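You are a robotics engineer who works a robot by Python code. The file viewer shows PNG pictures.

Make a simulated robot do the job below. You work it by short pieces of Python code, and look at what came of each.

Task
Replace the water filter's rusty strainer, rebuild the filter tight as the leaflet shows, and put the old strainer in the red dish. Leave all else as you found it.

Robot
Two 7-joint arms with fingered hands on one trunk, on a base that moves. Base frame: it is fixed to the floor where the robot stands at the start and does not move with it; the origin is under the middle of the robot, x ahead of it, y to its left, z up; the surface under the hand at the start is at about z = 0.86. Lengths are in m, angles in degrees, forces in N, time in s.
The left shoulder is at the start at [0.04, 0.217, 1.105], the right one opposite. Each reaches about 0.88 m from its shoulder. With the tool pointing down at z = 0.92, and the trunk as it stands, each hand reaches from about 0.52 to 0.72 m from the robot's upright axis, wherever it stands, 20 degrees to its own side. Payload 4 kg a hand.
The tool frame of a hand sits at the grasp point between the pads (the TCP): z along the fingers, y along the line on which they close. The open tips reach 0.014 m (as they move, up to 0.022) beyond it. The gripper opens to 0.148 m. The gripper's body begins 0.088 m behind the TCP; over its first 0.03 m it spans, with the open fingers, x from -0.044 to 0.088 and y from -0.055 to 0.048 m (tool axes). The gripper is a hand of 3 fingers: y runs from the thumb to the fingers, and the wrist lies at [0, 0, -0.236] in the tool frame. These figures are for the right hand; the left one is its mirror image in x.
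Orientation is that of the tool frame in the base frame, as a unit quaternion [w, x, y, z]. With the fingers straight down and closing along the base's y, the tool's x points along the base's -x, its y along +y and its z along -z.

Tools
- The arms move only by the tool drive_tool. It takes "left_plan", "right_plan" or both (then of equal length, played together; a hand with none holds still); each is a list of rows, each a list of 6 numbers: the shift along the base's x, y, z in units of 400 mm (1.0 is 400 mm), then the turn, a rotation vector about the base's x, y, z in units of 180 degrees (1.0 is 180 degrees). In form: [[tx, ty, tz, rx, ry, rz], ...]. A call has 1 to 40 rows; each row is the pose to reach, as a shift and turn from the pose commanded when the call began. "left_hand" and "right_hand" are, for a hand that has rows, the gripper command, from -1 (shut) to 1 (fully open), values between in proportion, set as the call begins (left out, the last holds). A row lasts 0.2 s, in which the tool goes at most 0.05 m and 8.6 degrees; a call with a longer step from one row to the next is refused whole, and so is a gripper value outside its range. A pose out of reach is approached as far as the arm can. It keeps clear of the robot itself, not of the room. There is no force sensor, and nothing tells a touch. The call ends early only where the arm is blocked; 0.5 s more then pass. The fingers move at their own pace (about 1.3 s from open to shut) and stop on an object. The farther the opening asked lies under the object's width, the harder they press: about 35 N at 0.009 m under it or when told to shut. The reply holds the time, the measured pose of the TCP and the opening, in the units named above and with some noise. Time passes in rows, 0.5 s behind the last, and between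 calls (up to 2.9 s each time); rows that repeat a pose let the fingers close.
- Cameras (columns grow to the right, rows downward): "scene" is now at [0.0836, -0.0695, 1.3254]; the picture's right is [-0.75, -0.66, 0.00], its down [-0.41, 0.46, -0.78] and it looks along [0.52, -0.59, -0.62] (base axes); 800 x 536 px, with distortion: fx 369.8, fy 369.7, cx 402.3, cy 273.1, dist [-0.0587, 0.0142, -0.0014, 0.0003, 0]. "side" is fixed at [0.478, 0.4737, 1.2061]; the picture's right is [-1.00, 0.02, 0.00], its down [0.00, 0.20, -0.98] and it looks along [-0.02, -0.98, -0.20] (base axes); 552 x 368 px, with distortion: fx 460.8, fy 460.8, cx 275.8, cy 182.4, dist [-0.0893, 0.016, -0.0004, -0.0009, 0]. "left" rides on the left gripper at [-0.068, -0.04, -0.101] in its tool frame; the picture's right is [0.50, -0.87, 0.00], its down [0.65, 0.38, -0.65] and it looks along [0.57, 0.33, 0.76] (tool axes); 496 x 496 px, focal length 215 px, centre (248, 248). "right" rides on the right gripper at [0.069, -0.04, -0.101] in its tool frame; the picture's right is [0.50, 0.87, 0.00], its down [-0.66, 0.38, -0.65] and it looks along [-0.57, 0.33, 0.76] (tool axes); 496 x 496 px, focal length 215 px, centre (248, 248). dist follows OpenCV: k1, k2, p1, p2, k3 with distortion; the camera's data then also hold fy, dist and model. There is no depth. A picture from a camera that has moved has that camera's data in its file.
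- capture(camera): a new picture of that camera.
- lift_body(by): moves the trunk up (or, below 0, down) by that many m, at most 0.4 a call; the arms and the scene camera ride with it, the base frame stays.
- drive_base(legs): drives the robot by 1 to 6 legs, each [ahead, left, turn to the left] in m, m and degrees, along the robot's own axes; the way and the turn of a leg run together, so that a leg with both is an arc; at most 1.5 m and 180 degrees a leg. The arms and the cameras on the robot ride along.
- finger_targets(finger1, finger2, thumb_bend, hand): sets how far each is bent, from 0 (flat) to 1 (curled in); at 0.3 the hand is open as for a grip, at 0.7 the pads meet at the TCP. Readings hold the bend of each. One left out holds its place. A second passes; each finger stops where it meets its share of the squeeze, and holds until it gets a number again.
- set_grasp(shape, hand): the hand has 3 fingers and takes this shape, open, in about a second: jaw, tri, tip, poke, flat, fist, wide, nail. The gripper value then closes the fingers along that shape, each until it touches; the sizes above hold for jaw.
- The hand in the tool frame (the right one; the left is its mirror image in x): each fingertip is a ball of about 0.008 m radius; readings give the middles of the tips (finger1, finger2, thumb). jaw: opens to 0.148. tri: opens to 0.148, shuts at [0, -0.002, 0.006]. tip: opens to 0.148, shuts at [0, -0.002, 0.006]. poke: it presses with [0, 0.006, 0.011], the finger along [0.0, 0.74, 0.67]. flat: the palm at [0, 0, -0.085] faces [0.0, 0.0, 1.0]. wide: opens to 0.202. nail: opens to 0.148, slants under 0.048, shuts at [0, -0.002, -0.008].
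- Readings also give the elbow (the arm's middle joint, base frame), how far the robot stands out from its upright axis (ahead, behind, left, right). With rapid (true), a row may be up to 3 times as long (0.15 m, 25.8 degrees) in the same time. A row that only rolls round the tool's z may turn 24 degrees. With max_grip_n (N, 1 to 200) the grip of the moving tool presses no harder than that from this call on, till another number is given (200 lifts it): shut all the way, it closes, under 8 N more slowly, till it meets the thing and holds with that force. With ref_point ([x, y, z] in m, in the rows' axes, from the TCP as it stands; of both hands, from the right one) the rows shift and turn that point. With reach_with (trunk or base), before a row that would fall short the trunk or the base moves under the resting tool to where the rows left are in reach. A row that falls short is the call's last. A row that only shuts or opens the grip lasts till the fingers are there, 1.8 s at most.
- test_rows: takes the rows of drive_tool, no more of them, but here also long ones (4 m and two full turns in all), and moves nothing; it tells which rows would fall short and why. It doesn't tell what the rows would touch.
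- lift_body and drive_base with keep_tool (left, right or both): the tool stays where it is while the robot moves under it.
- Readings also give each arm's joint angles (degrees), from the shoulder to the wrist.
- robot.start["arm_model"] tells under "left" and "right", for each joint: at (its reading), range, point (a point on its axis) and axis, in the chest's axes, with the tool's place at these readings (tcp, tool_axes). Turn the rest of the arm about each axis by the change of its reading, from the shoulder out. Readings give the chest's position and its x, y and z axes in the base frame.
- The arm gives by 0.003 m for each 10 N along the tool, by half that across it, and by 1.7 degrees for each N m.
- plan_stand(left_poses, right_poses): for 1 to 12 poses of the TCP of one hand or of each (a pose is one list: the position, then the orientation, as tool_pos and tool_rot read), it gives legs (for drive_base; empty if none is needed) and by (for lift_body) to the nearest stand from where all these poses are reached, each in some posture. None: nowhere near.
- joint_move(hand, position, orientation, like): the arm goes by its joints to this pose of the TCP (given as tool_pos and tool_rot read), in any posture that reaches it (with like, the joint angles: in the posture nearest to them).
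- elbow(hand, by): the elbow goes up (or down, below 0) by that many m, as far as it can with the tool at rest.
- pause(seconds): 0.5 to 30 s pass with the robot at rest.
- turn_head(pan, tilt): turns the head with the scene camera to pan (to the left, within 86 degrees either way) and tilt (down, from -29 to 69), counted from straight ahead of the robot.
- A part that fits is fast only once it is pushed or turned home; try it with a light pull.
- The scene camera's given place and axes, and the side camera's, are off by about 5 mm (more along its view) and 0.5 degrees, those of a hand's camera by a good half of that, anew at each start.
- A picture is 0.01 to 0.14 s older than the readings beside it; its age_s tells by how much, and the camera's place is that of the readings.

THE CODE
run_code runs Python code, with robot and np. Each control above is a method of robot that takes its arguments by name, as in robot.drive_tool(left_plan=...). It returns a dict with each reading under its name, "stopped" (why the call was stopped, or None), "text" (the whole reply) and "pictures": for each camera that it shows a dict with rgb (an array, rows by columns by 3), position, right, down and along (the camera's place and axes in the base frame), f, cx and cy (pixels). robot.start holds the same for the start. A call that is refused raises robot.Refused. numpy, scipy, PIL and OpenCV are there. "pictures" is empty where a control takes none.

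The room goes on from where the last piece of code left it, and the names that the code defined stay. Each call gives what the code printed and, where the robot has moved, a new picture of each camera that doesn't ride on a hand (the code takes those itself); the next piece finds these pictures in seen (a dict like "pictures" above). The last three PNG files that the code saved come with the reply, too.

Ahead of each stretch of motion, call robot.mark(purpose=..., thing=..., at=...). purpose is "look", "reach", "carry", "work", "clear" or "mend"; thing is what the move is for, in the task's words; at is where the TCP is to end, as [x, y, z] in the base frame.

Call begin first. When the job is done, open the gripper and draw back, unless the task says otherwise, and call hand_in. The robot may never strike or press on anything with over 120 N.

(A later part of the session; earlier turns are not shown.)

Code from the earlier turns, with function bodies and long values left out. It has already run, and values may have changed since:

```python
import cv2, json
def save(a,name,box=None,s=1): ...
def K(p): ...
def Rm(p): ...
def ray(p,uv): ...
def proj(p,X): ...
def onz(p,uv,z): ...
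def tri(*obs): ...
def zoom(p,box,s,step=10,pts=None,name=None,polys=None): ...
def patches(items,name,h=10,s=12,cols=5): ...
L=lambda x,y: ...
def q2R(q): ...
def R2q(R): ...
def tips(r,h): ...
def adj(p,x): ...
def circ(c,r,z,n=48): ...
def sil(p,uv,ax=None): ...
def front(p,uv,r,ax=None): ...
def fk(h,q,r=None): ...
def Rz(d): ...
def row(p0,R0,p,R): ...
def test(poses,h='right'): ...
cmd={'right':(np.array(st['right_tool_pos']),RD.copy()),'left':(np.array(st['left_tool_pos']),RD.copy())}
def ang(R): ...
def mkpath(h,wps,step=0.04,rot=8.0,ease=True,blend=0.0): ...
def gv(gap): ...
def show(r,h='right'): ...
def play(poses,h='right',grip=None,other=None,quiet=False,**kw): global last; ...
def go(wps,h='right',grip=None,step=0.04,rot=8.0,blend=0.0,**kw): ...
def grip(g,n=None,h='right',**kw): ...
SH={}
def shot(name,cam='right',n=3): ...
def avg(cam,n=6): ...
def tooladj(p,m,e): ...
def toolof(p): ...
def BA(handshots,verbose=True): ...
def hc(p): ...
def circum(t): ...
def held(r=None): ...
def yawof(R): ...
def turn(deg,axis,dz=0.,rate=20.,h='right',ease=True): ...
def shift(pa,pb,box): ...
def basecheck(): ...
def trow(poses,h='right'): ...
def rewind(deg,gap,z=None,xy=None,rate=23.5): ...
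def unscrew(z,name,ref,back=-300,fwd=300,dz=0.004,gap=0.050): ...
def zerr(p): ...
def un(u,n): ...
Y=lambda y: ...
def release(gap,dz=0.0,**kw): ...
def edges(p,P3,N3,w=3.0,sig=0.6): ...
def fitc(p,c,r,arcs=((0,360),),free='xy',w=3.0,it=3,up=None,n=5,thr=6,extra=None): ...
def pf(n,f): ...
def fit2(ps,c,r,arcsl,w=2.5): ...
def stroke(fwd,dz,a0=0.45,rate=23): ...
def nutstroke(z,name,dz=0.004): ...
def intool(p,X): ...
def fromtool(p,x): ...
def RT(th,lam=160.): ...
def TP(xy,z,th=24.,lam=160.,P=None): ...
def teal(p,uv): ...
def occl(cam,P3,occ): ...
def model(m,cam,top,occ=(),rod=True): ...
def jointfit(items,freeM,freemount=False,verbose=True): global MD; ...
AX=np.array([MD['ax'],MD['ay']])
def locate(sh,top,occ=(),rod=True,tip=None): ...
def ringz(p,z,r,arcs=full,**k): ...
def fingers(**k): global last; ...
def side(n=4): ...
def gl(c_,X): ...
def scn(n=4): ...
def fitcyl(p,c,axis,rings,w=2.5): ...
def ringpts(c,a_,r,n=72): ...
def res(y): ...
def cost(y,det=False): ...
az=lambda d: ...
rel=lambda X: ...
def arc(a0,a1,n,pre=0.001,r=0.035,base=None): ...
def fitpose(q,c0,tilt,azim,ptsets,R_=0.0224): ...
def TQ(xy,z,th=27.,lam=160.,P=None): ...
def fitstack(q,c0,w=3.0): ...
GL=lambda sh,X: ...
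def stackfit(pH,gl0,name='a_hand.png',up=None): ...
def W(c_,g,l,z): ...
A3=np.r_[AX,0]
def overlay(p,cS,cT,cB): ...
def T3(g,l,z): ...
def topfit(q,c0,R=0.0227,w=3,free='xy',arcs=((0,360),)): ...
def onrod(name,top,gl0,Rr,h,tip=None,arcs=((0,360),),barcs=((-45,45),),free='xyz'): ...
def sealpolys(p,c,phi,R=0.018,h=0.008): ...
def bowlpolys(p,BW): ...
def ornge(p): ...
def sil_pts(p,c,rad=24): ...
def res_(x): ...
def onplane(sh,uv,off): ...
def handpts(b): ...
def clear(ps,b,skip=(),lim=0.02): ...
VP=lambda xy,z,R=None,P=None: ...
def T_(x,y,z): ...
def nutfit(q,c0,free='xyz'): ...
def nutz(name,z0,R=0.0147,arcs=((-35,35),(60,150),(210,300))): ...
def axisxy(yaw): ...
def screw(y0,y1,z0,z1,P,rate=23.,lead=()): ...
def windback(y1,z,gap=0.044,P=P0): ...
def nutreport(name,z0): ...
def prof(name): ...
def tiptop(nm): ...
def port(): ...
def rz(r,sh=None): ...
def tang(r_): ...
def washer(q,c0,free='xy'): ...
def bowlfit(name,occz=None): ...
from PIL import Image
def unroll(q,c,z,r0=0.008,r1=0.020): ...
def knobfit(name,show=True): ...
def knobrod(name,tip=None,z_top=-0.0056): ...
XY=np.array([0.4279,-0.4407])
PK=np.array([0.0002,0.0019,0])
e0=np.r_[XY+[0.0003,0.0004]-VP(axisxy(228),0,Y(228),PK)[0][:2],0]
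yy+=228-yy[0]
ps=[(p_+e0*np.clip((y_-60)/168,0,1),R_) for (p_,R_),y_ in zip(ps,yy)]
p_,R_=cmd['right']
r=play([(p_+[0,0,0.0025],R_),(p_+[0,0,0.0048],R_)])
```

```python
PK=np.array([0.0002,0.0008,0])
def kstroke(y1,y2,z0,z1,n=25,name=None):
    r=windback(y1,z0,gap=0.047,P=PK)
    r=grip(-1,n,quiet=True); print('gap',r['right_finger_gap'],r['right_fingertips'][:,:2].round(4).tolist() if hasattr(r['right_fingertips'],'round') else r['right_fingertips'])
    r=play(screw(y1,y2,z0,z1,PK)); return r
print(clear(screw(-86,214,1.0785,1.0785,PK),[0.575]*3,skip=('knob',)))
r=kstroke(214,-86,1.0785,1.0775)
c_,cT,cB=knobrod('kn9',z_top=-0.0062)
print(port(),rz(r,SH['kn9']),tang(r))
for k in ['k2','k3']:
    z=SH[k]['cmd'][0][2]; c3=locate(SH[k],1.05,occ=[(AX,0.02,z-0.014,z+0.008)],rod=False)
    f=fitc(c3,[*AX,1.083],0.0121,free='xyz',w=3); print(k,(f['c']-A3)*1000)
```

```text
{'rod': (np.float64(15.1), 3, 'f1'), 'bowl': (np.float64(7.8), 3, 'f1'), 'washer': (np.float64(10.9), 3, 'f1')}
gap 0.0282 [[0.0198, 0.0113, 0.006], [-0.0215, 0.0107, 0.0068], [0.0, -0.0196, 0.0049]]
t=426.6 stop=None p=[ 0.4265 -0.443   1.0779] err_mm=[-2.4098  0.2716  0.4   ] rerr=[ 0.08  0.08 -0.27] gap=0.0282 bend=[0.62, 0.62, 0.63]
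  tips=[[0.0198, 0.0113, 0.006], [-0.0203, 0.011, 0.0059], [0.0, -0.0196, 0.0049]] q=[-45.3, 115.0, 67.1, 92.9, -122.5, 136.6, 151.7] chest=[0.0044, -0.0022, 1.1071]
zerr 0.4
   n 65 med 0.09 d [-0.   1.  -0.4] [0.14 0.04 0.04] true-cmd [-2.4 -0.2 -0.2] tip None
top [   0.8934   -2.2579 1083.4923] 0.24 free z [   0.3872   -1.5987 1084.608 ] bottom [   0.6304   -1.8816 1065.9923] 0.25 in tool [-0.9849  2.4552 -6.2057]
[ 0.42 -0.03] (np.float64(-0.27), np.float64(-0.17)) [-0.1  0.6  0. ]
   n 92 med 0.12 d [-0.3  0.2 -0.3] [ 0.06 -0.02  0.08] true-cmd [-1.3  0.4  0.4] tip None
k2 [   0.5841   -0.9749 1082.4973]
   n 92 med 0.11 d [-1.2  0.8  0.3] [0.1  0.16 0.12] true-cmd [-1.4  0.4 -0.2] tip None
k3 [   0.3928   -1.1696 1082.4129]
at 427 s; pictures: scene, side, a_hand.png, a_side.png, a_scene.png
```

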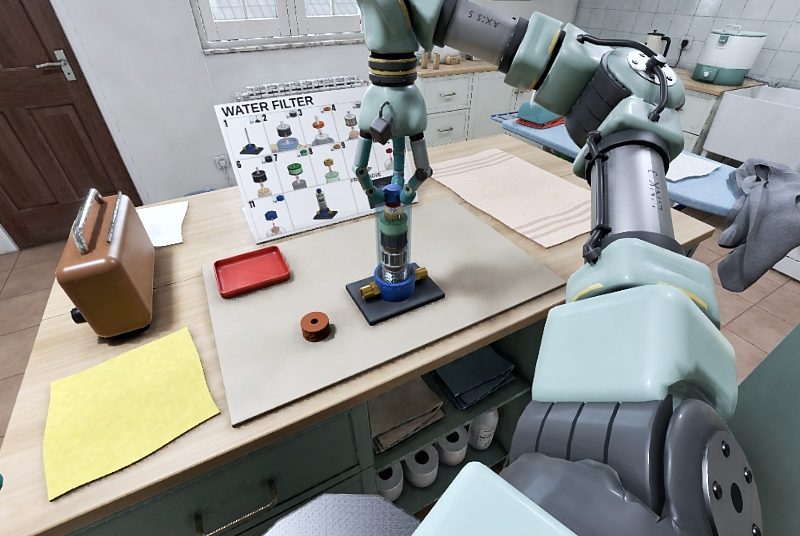

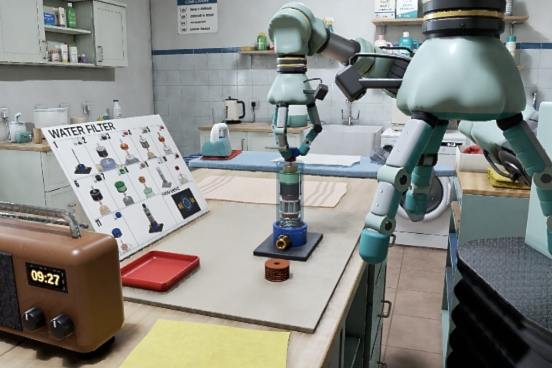

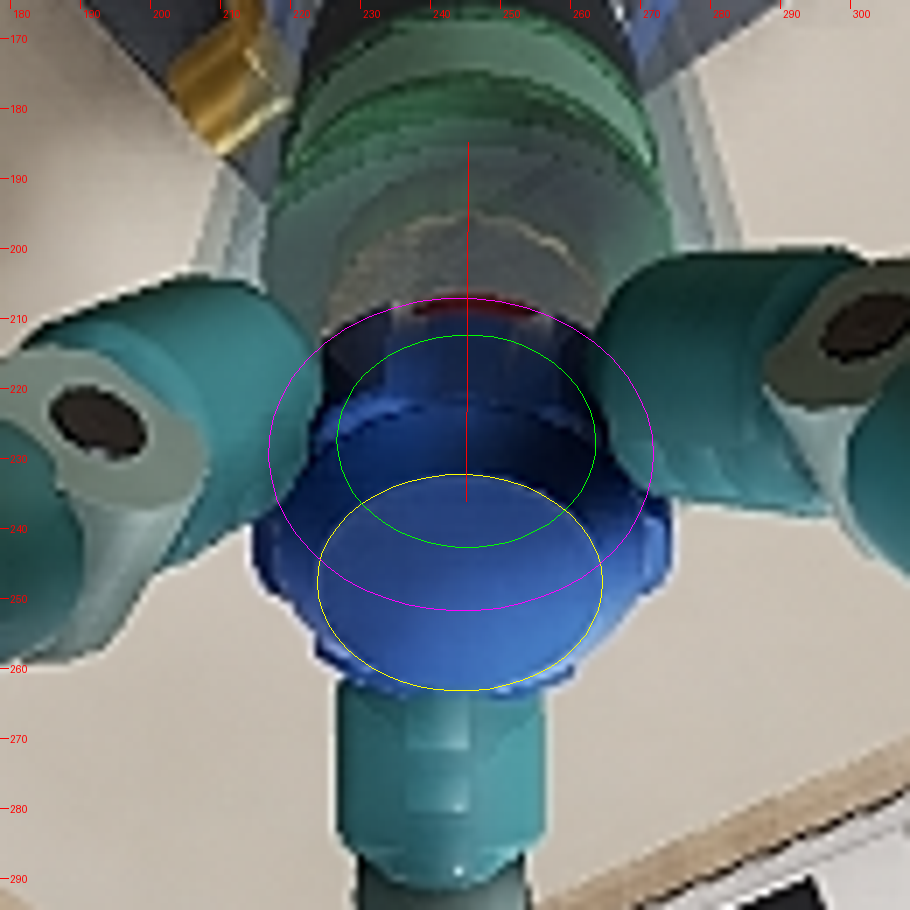

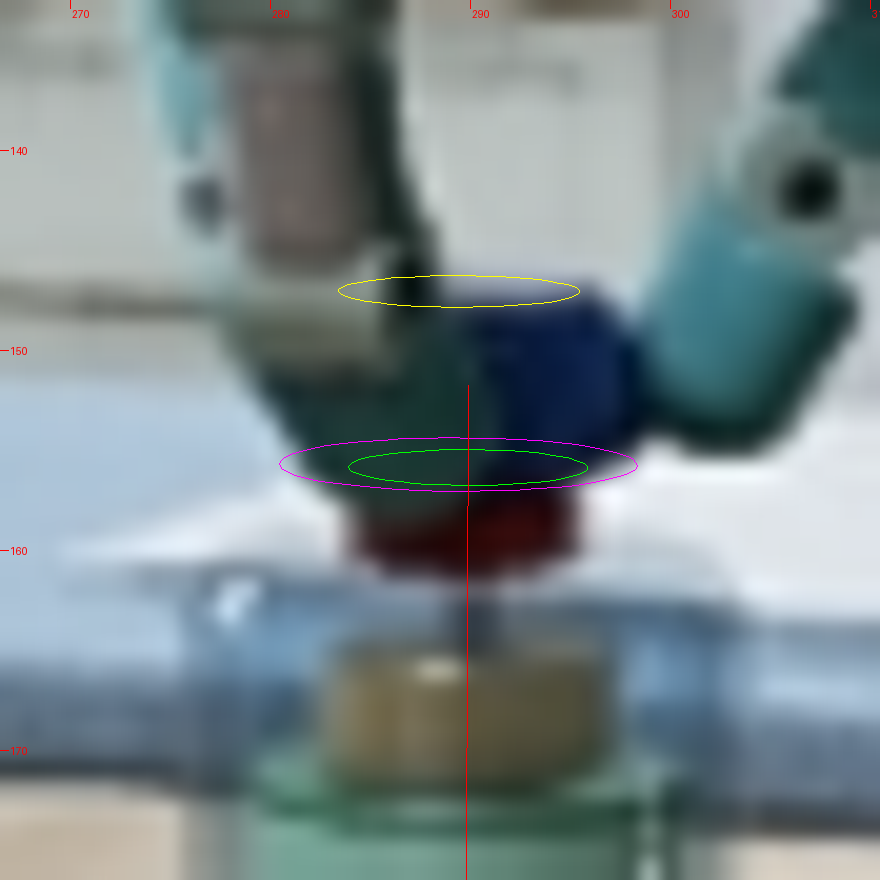

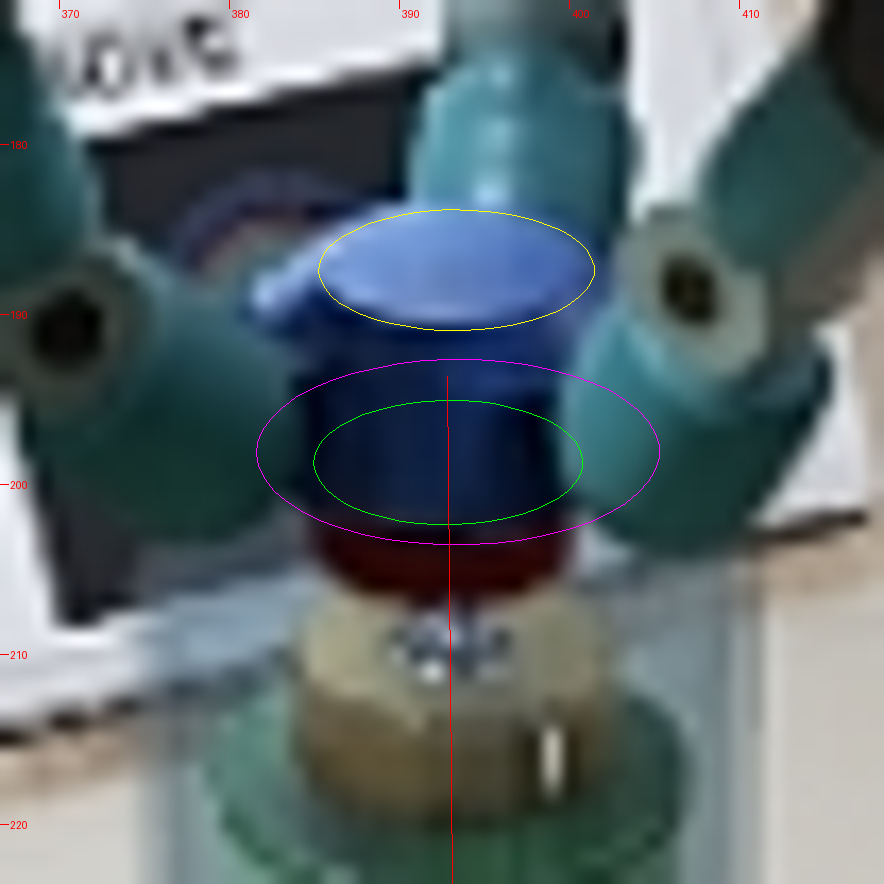

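```python
PK=np.array([0.0000,0.0010,0])
r=kstroke(214,-86,1.0778,1.0768)
c_,cT,cB=knobrod('kn10',z_top=-0.0066)
print(port(),rz(r,SH['kn10']),tang(r))
def kz(name):
    z=SH[name]['cmd'][0][2]; c3=locate(SH[name],1.05,occ=[(AX,0.02,z-0.014,z+0.008)],rod=False)
    f=fitc(c3,[*AX,z+0.008],0.0119,free='xyz',w=3); d=f['c']-c3['position']; e=c3['position'][:2]-AX; s=-(e@d[:2])/(d[:2]@d[:2])
    return round((c3['position']+s*d)[2]*1000,2)
print([(k,kz(k)) for k in ['k2','k3','k4','kn6','kn7','kn8','kn9','kn10']])
```

```text
gap 0.0308 [[0.0187, 0.0117, 0.0051], [-0.0188, 0.0124, 0.0052], [0.0004, -0.0214, 0.0045]]
t=436.6 stop=None p=[ 0.428  -0.4429  1.0774] err_mm=[-0.6963  0.1861  0.6   ] rerr=[ 0.08  0.08 -0.35] gap=0.0305 bend=[0.63, 0.62, 0.62]
  tips=[[0.0187, 0.0117, 0.0051], [-0.0188, 0.0124, 0.0052], [0.0004, -0.0214, 0.0045]] q=[-44.4, 115.2, 66.2, 92.7, -121.9, 136.2, 152.0] chest=[0.0057, -0.0011, 1.1043]
zerr 1.2
   n 65 med 0.15 d [-0.   0.2 -1.1] [0.09 0.03 0.02] true-cmd [-0.9  0.2  0.6] tip None
top [   0.5031   -1.3994 1083.9996] 0.26 free z [   0.0578   -0.6723 1085.158 ] bottom [   0.4937   -0.9589 1066.4996] 0.16 in tool [-0.6815  0.8323 -6.6011]
[ 0.42 -0.08] (np.float64(-0.35), np.float64(-0.29)) [ 0.8 -1.3  0.4]
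   n 92 med 0.12 d [-0.3  0.2 -0.3] [ 0.06 -0.02  0.08] true-cmd [-1.3  0.4  0.4] tip None
   n 92 med 0.11 d [-1.2  0.8  0.3] [0.1  0.16 0.12] true-cmd [-1.4  0.4 -0.2] tip None
   n 65 med 0.13 d [ 0.1  0.1 -0.4] [0.02 0.01 0.06] true-cmd [-1.3  0.8  0.3] tip None
   n 78 med 0.16 d [ 0.3 -0.1 -0.4] [-0.   -0.05 -0.02] true-cmd [-2.5 -0.5  0.7] tip None
   n 64 med 0.23 d [-0.4  0.4 -0.4] [0.03 0.11 0.15] true-cmd [-1.6  0.1  1.5] tip None
   n 65 med 0.14 d [-0.5  0.4 -0.3] [ 0.06  0.06 -0.01] true-cmd [-1.4 -0.1 -2.4] tip None
   n 65 med 0.09 d [-0.   1.  -0.4] [0.14 0.04 0.04] true-cmd [-2.4 -0.2 -0.2] tip None
   n 65 med 0.15 d [-0.   0.2 -1.1] [0.09 0.03 0.02] true-cmd [-0.9  0.2  0.6] tip None
[('k2', np.float64(1083.81)), ('k3', np.float64(1083.87)), ('k4', np.float64(1084.2)), ('kn6', np.float64(1087.49)), ('kn7', np.float64(1086.65)), ('kn8', np.float64(1086.99)), ('kn9', np.float64(1086.41)), ('kn10', np.float64(1085.83))]
at 437 s; pictures: scene, side, a_hand.png, a_side.png, a_scene.png
```

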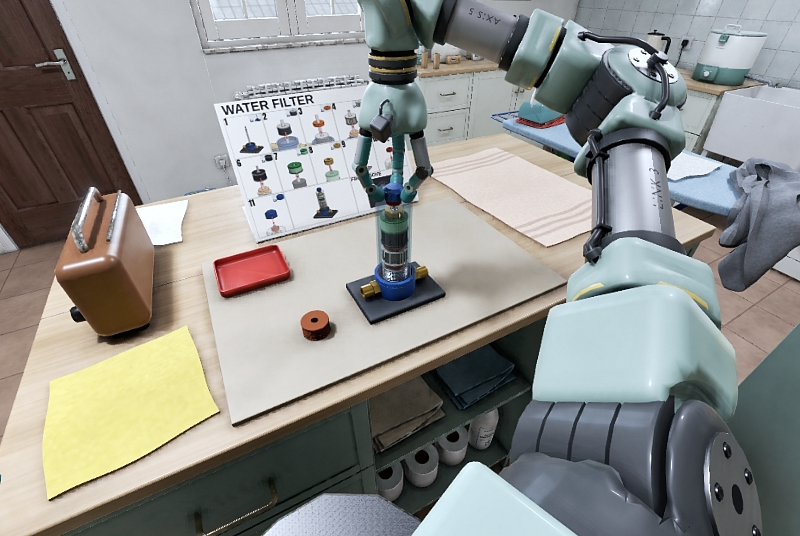

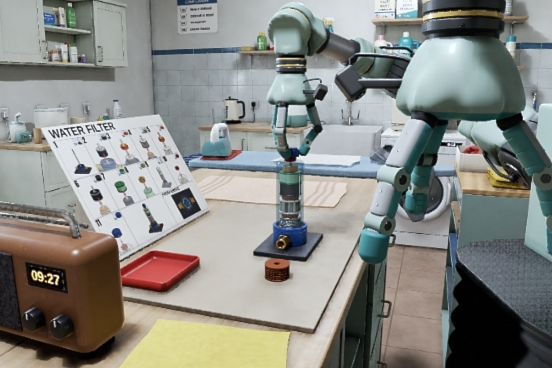

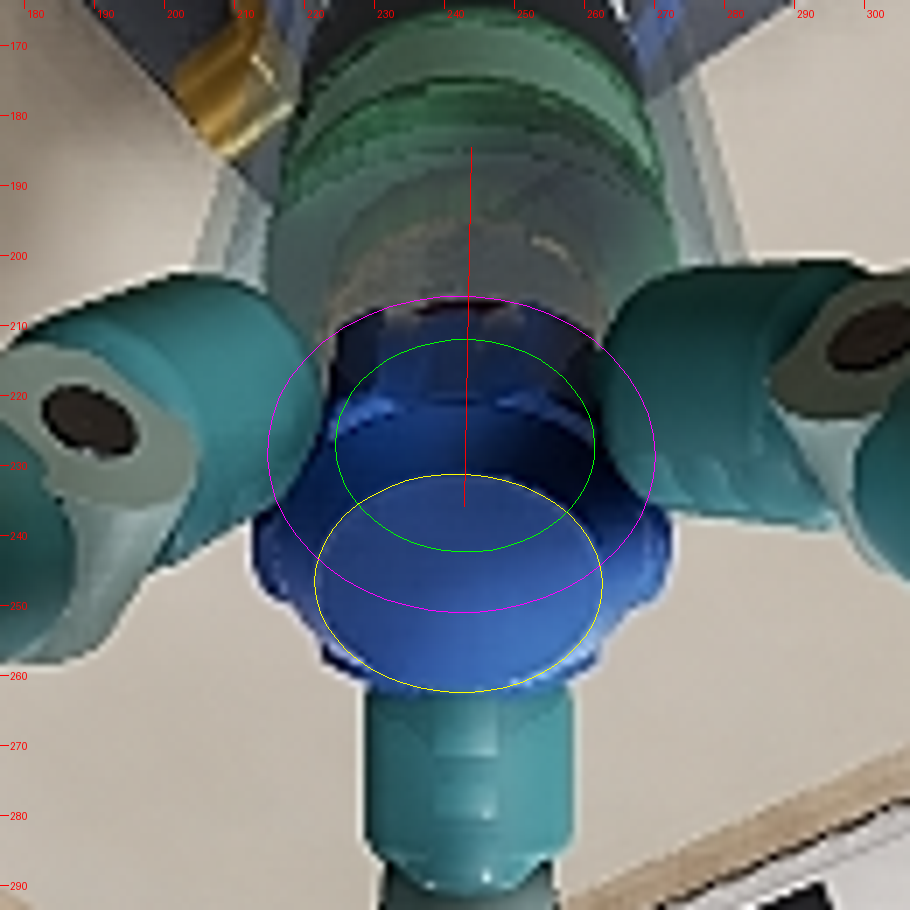

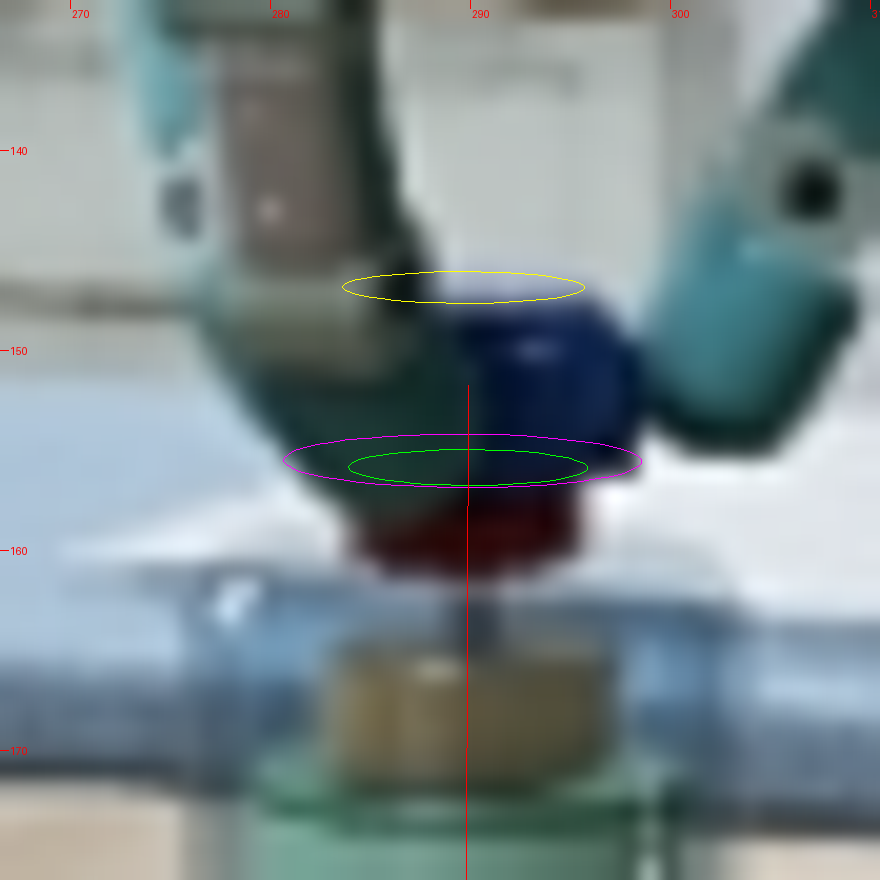

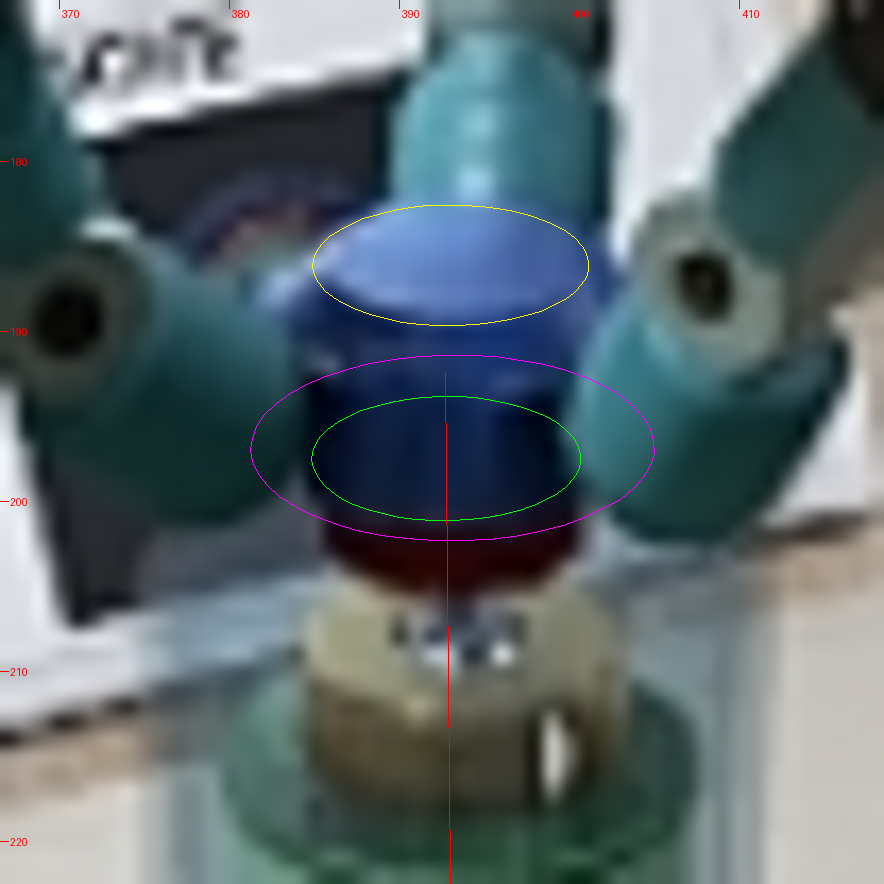

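```python
r=kstroke(214,-86,1.0774,1.0765,n=30)
c_,cT,cB=knobrod('kn11',z_top=-0.0066)
print(port(),rz(r,SH['kn11']),tang(r),kz('kn11'))
```

```text
gap 0.0302 [[0.0189, 0.0121, 0.0055], [-0.0198, 0.0106, 0.0064], [-0.001, -0.022, 0.0055]]
t=446.8 stop=None p=[ 0.4284 -0.4429  1.0762] err_mm=[-0.2963  0.1861 -0.3   ] rerr=[-0.01  0.16  0.13] gap=0.0308 bend=[0.62, 0.63, 0.62]
  tips=[[0.0201, 0.0114, 0.0063], [-0.0196, 0.0108, 0.0051], [-0.001, -0.022, 0.0055]] q=[-43.7, 115.2, 64.8, 92.9, -120.8, 134.9, 152.5] chest=[0.0047, -0.0017, 1.1051]
zerr 0.4
   n 65 med 0.11 d [ 0.7  0.5 -0.9] [ 0.09 -0.07  0.05] true-cmd [-1.   0.   0.1] tip None
top [   0.3618   -1.0987 1083.1946] 0.26 free z [   0.4845   -1.2971 1082.8967] bottom [   0.3968   -0.7325 1065.6946] 0.11 in tool [-0.1762  0.7636 -6.6002]
   n 65 med 0.11 d [ 0.7  0.5 -0.9] [ 0.09 -0.07  0.05] true-cmd [-1.   0.   0.1] tip None
[ 0.43 -0.08] (np.float64(0.13), np.float64(-0.02)) [-0.2  0.4 -1. ] 1084.48
at 447 s; pictures: scene, side, a_hand.png, a_side.png, a_scene.png
```

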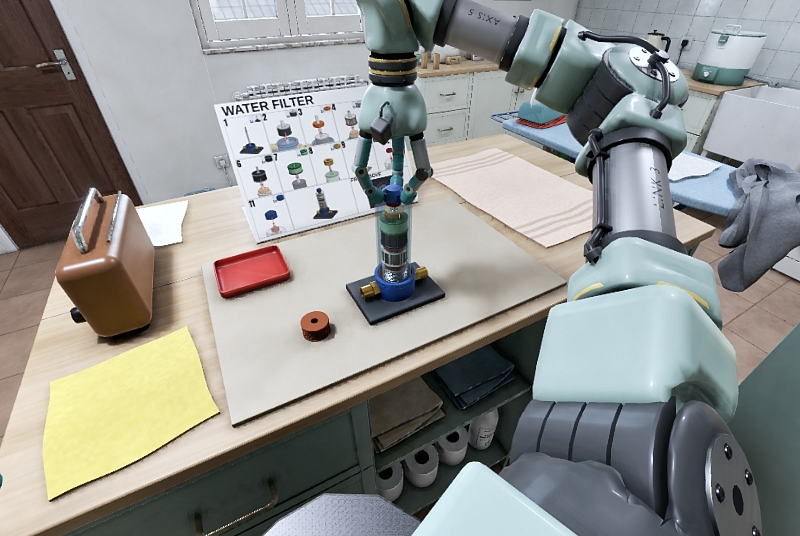

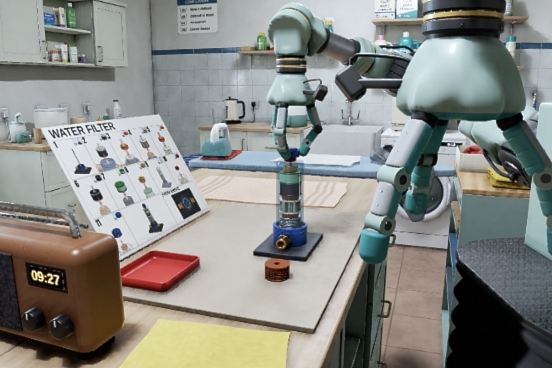

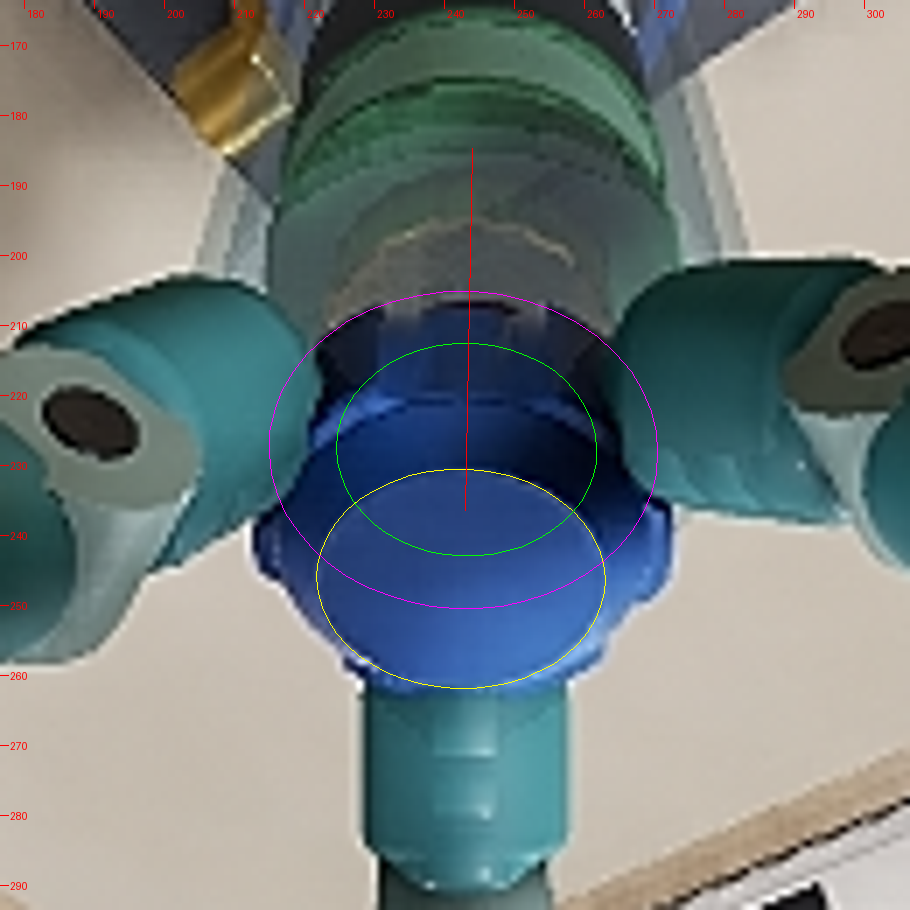

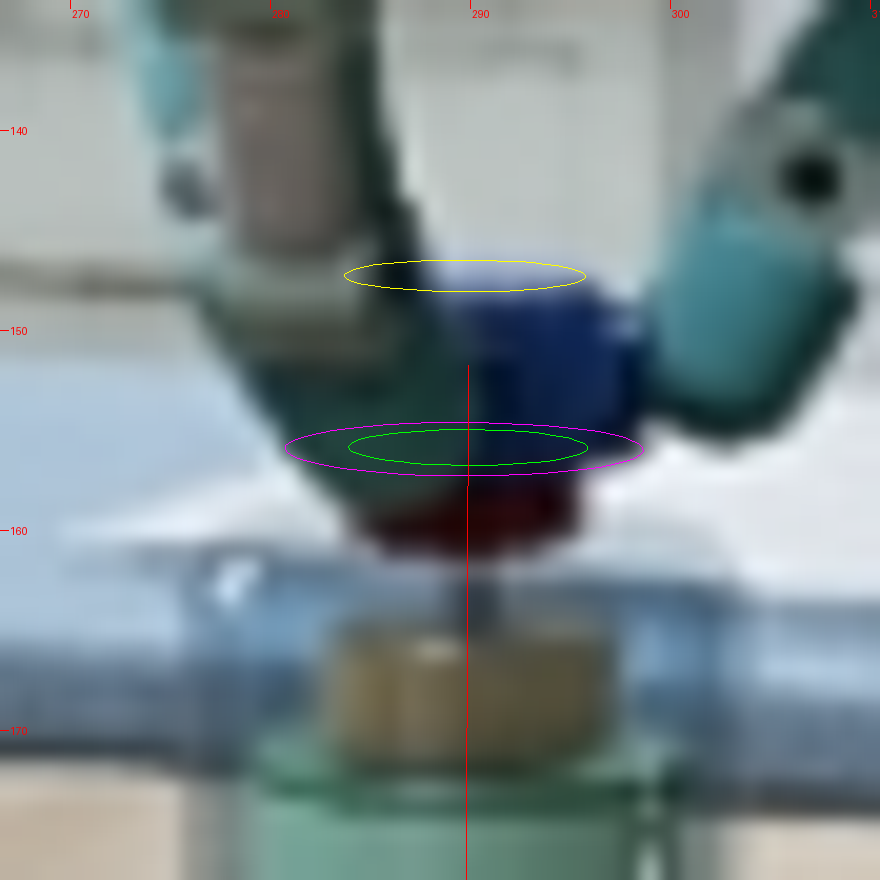

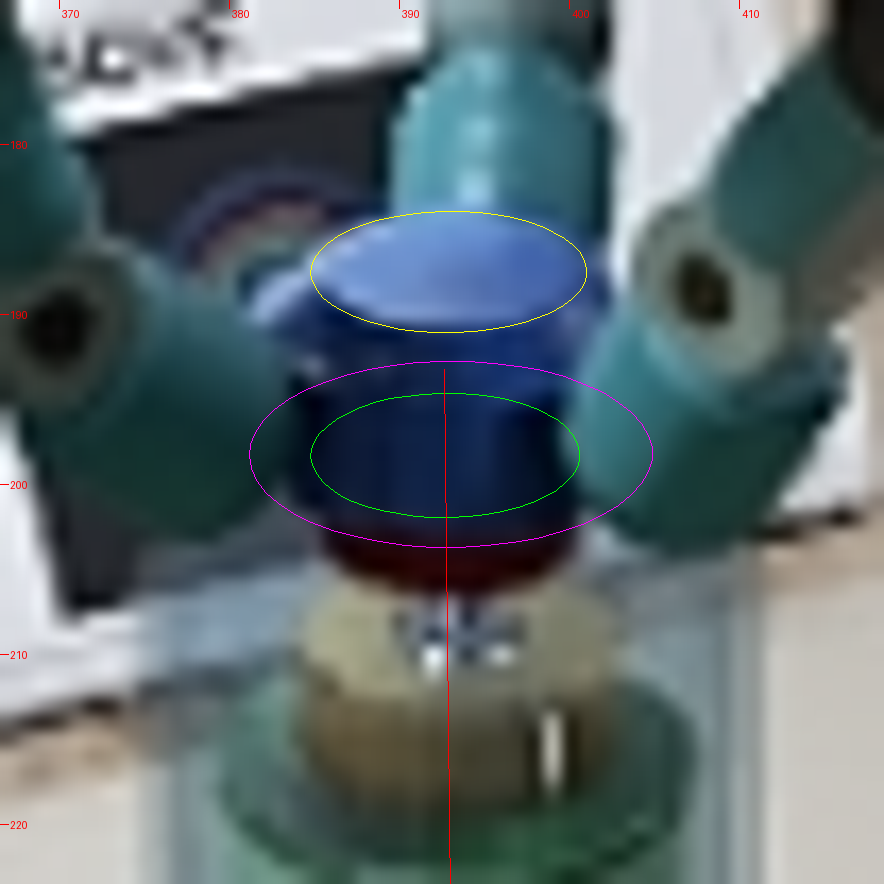

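```python
r=windback(154,1.0766,gap=0.047,P=PK)
r=grip(-1,35,quiet=True); print('gap',r['right_finger_gap'],tang(r))
def flute(name):
    p_=SH[name]; q_=hc(p_); t_,R_=toolof(p_)
    f_=fitc(q_,t_+R_@[0,0.0005,-0.0066],0.0121,free='xy',w=3); c=f_['c']
    th=np.radians(np.arange(0,360,1.0)); 
    P=np.array([[c[0]+0.0171*np.cos(t),c[1]+0.0171*np.sin(t),c[2]-0.0055] for t in th]); uv=proj(q_,P).astype(np.float32)[None]
    im=cv2.remap(q_['rgb'].astype(np.float32),uv[...,0],uv[...,1],cv2.INTER_CUBIC)[0]
    return im
y=154; hist=[]
for i in range(8):
    y2=y-(30 if i==0 else 24)
    r=play(screw(y,y2,cmd['right'][0][2],cmd['right'][0][2]-0.00007,PK),quiet=True); y=y2
    p_=shot('kt%d'%i,n=1); a=rz(r,p_); tg=tang(r); po=port()
    print(y,a,tg,po,'zerr',round(zerr(p_),1),r['right_finger_gap']); hist.append(i)
    if np.mean(a)>0.45 or abs(tg.mean())>1.8 or np.abs(tg).max()>3.2 or abs(po[0]-0.42)>0.5: break
ims=[np.array(Image.fromarray(np.clip(SH['kt%d'%i]['rgb'][170:290,183:303],0,255).astype(np.uint8)).resize((420,420),Image.BICUBIC)) for i in hist]
while len(ims)%4: ims.append(ims[-1]*0)
Image.fromarray(np.vstack([np.hstack(ims[i:i+4]) for i in range(0,len(ims),4)])).save('a_k.png')
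```

```text
gap 0.0309 [-0.2 -0.9 -0.2]
124 (np.float64(0.05), np.float64(0.08)) [-0.1 -0.9 -0.2] [ 0.41 -0.06] zerr -0.8 0.0311
100 (np.float64(-0.18), np.float64(-0.39)) [-0.1 -0.9 -0.2] [ 0.44 -0.05] zerr -0.8 0.0311
76 (np.float64(-0.06), np.float64(-0.12)) [ 0.2  0.2 -0.2] [ 0.42 -0.05] zerr -0.7 0.0311
52 (np.float64(-0.41), np.float64(-0.34)) [ 0.5  0.2 -0.4] [ 0.42 -0.07] zerr -0.2 0.0311
28 (np.float64(0.13), np.float64(0.16)) [-0.1 -0.3  0.6] [ 0.46 -0.06] zerr -0.3 0.031
4 (np.float64(-0.33), np.float64(-0.26)) [-0.1 -0.3  0.6] [ 0.43 -0.08] zerr -0.6 0.031
-20 (np.float64(-0.28), np.float64(-0.28)) [-0.1 -0.3  0.6] [ 0.45 -0.05] zerr -0.5 0.031
-44 (np.float64(0.06), np.float64(-0.14)) [-0.1 -0.3  0.6] [ 0.43 -0.06] zerr -0.5 0.031
at 462 s; pictures: scene, side, a_k.png
```

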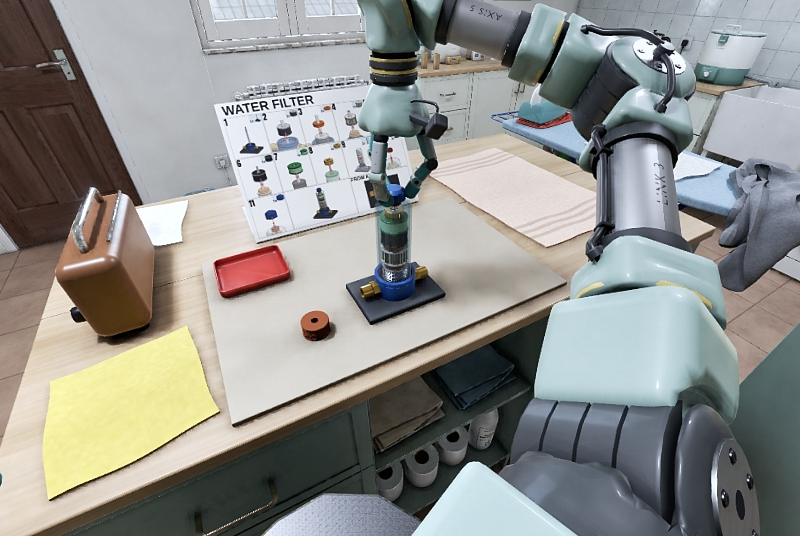

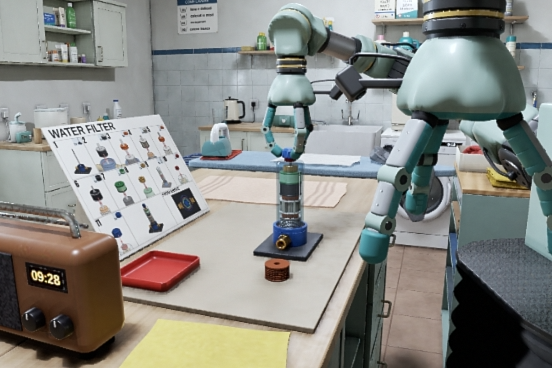

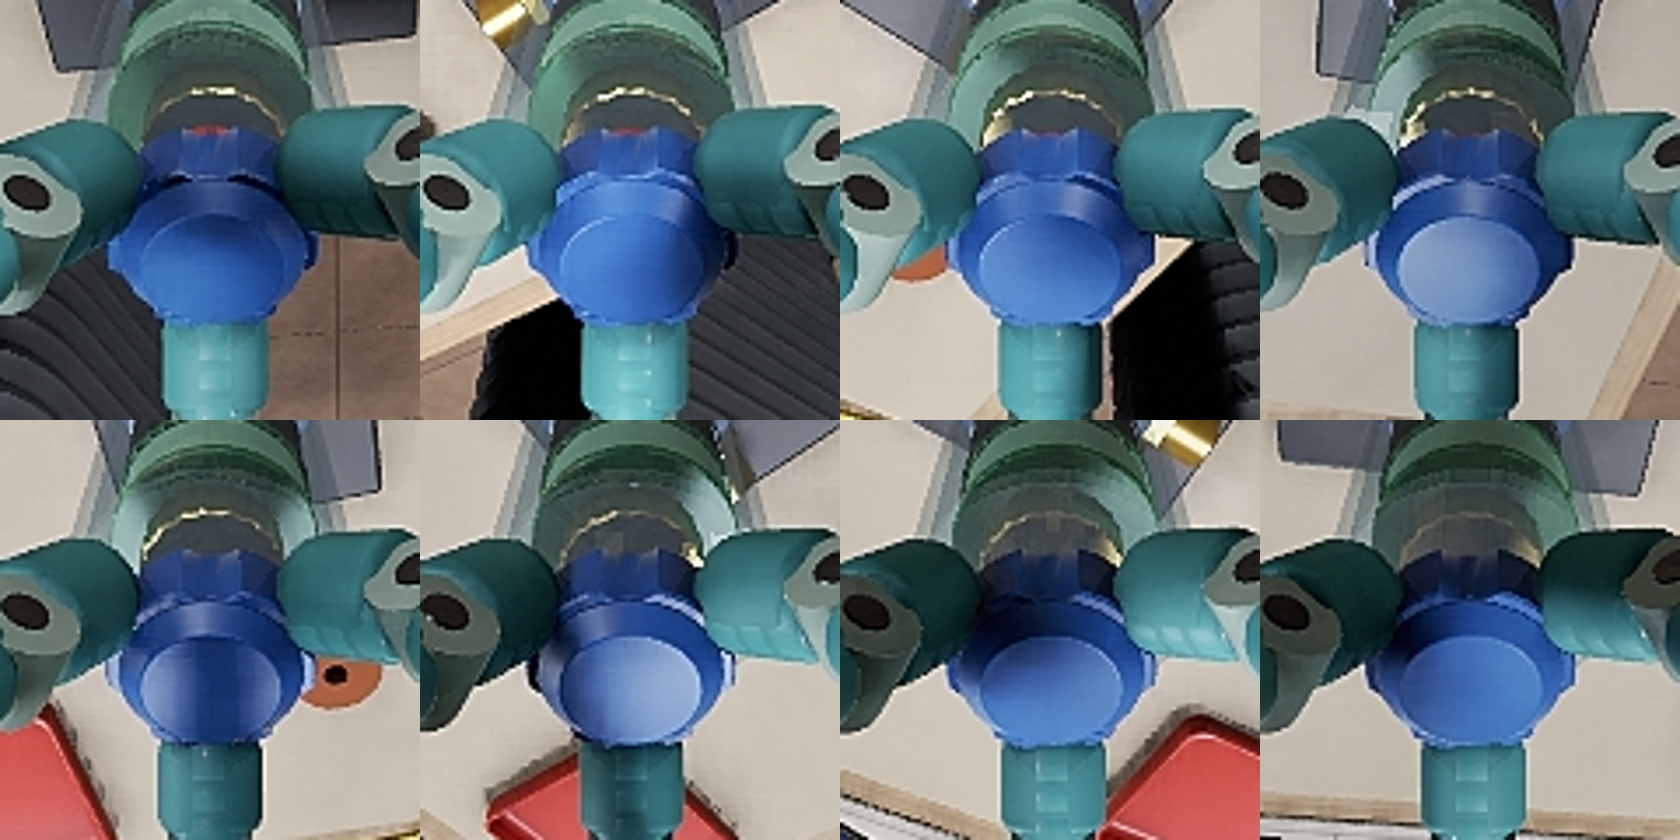

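```python
print(kz('kt7'))
for i in (8,9):
    y2=y-21
    r=play(screw(y,y2,cmd['right'][0][2],cmd['right'][0][2]-0.00007,PK),quiet=True); y=y2
    p_=shot('kt%d'%i,n=2); a=rz(r,p_); tg=tang(r); po=port()
    print(y,a,tg,po,'zerr',round(zerr(p_),1),r['right_finger_gap'])
    if np.mean(a)>0.45 or abs(tg.mean())>1.8 or np.abs(tg).max()>3.2 or abs(po[0]-0.42)>0.5: break
c_,cT,cB=knobrod('kn12',z_top=-0.0066); print(kz('kn12'))
```

```text
n 65 med 0.24 d [ 0.2  0.5 -0.1] [0.   0.01 0.18] true-cmd [-0.6  0.9  0. ] tip None
1084.46
-65 (np.float64(-0.25), np.float64(-0.3)) [-0.1 -0.3  0.6] [ 0.45 -0.07] zerr 0.3 0.031
-86 (np.float64(-0.51), np.float64(-0.47)) [-0.1  1.4  0.6] [ 0.45 -0.07] zerr -0.1 0.0306
zerr -0.1
   n 65 med 0.17 d [0.3 0.1 0.2] [ 0.03 -0.07  0.06] true-cmd [-1.2  0.4 -0. ] tip None
top [   0.1427   -1.0612 1082.458 ] 0.24 free z [  -0.0569   -0.7578 1082.951 ] bottom [   0.1271   -0.656  1064.958 ] 0.12 in tool [-0.5463  0.7879 -6.5995]
   n 65 med 0.17 d [0.3 0.1 0.2] [ 0.03 -0.07  0.06] true-cmd [-1.2  0.4 -0. ] tip None
1083.68
at 464 s; pictures: scene, side, a_hand.png, a_side.png, a_scene.png
```

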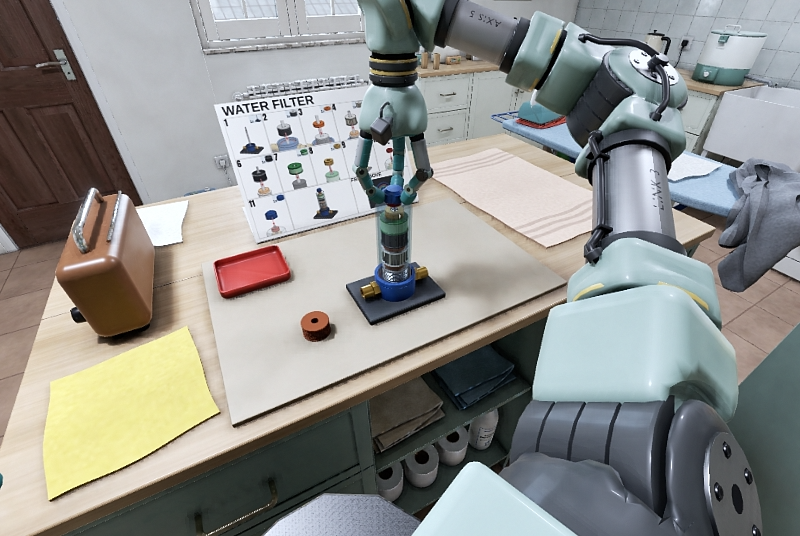

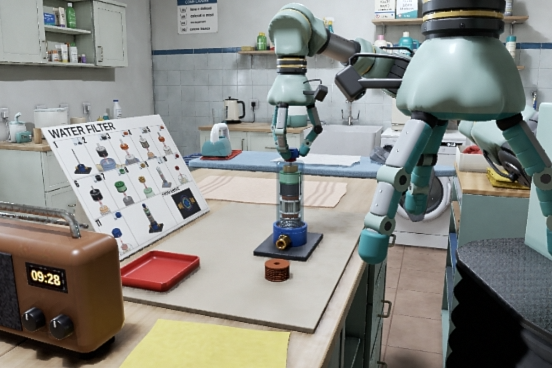

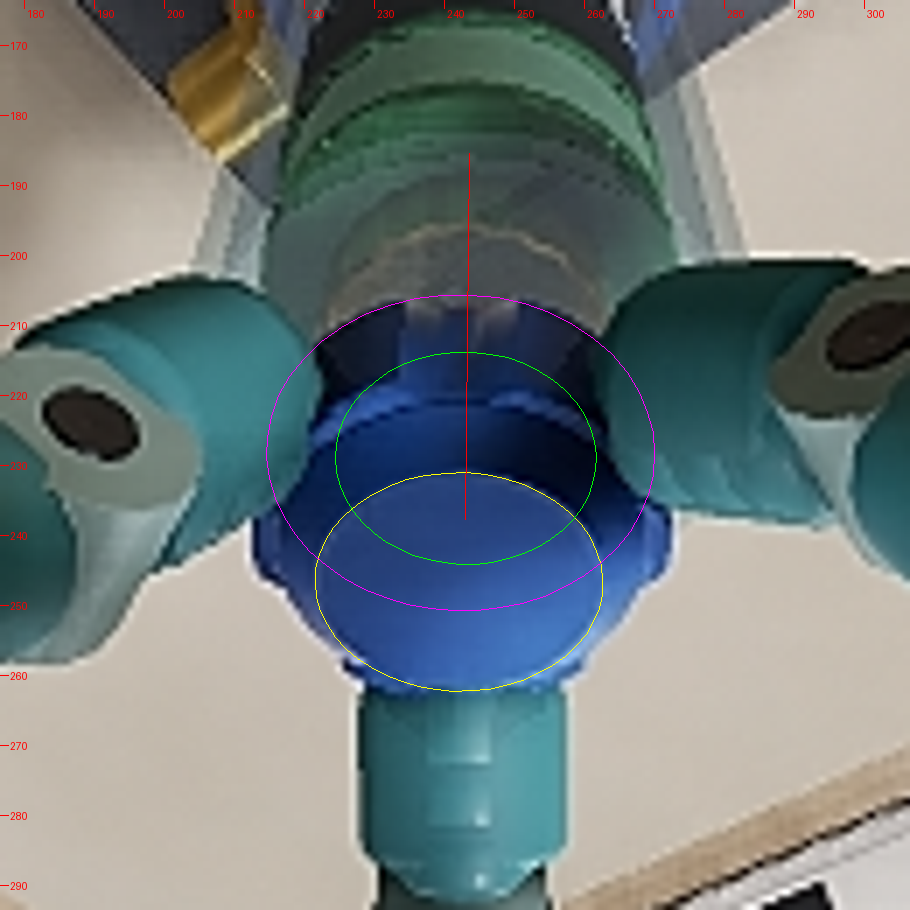

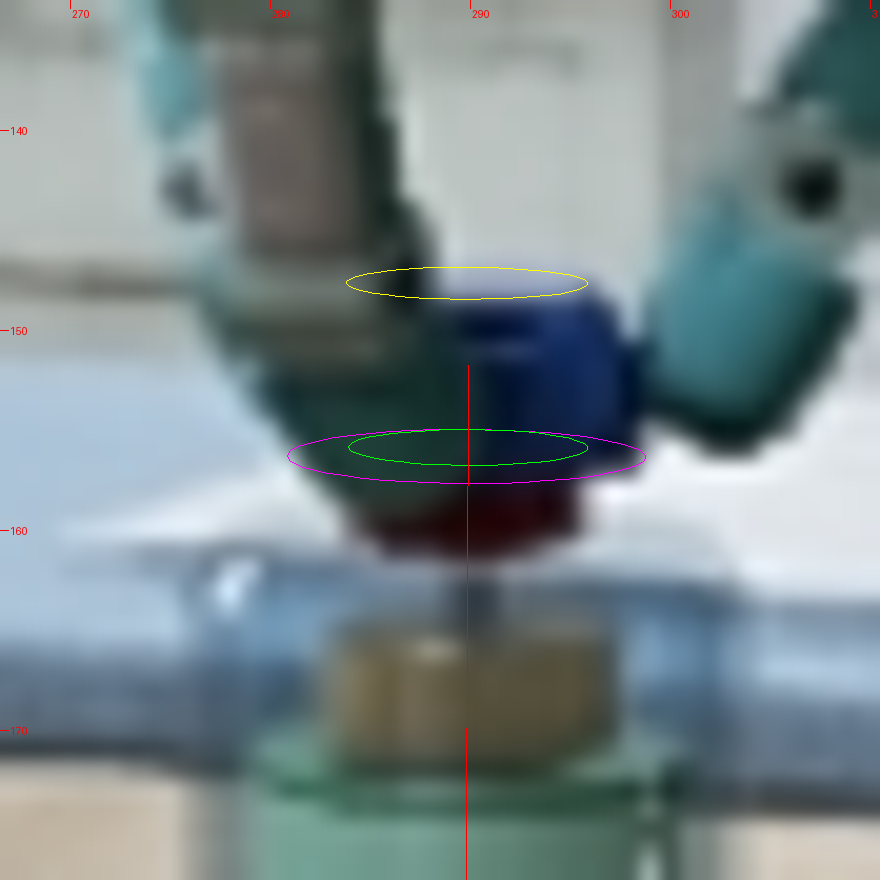

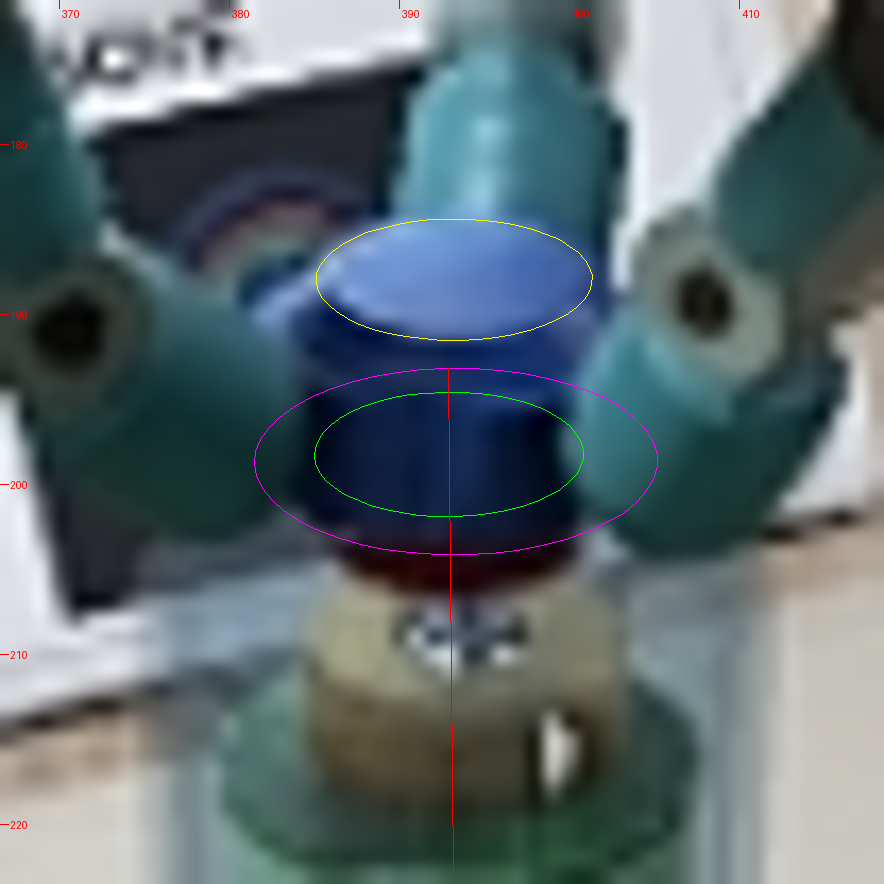

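```python
r=windback(154,1.0760,gap=0.047,P=PK)
r=grip(-1,35,quiet=True); print('gap',r['right_finger_gap'],tang(r))
y=154; hist=[]
for i in range(10,18):
    y2=y-(30 if i==10 else 22)
    r=play(screw(y,y2,cmd['right'][0][2],cmd['right'][0][2]-0.00006,PK),quiet=True); y=y2
    p_=shot('kt%d'%i,n=1); a=rz(r,p_); tg=tang(r); po=port()
    print(y,a,tg,po,'zerr',round(zerr(p_),1),r['right_finger_gap']); hist.append(i)
    if np.mean(a)>0.45 or abs(tg.mean())>1.8 or np.abs(tg).max()>3.2 or abs(po[0]-0.43)>0.5: break
ims=[np.array(Image.fromarray(np.clip(SH['kt%d'%i]['rgb'][170:290,183:303],0,255).astype(np.uint8)).resize((420,420),Image.BICUBIC)) for i in hist]
while len(ims)%4: ims.append(ims[-1]*0)
Image.fromarray(np.vstack([np.hstack(ims[i:i+4]) for i in range(0,len(ims),4)])).save('a_k.png')
```

```text
gap 0.0307 [-0.   1.1  0.8]
124 (np.float64(-0.05), np.float64(-0.04)) [-0.6 -0.1  0.8] [ 0.43 -0.04] zerr -0.0 0.0306
102 (np.float64(-0.23), np.float64(-0.19)) [-0.6 -0.6 -0.4] [ 0.5  -0.09] zerr -0.6 0.0306
80 (np.float64(0.18), np.float64(0.19)) [-1.4 -1.4 -0.4] [ 0.48 -0.09] zerr -0.6 0.0306
58 (np.float64(0.67), np.float64(0.5)) [-2.2 -1.4 -0.4] [ 0.49 -0.09] zerr -1.1 0.0306
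at 474 s; pictures: scene, side, a_k.png
```

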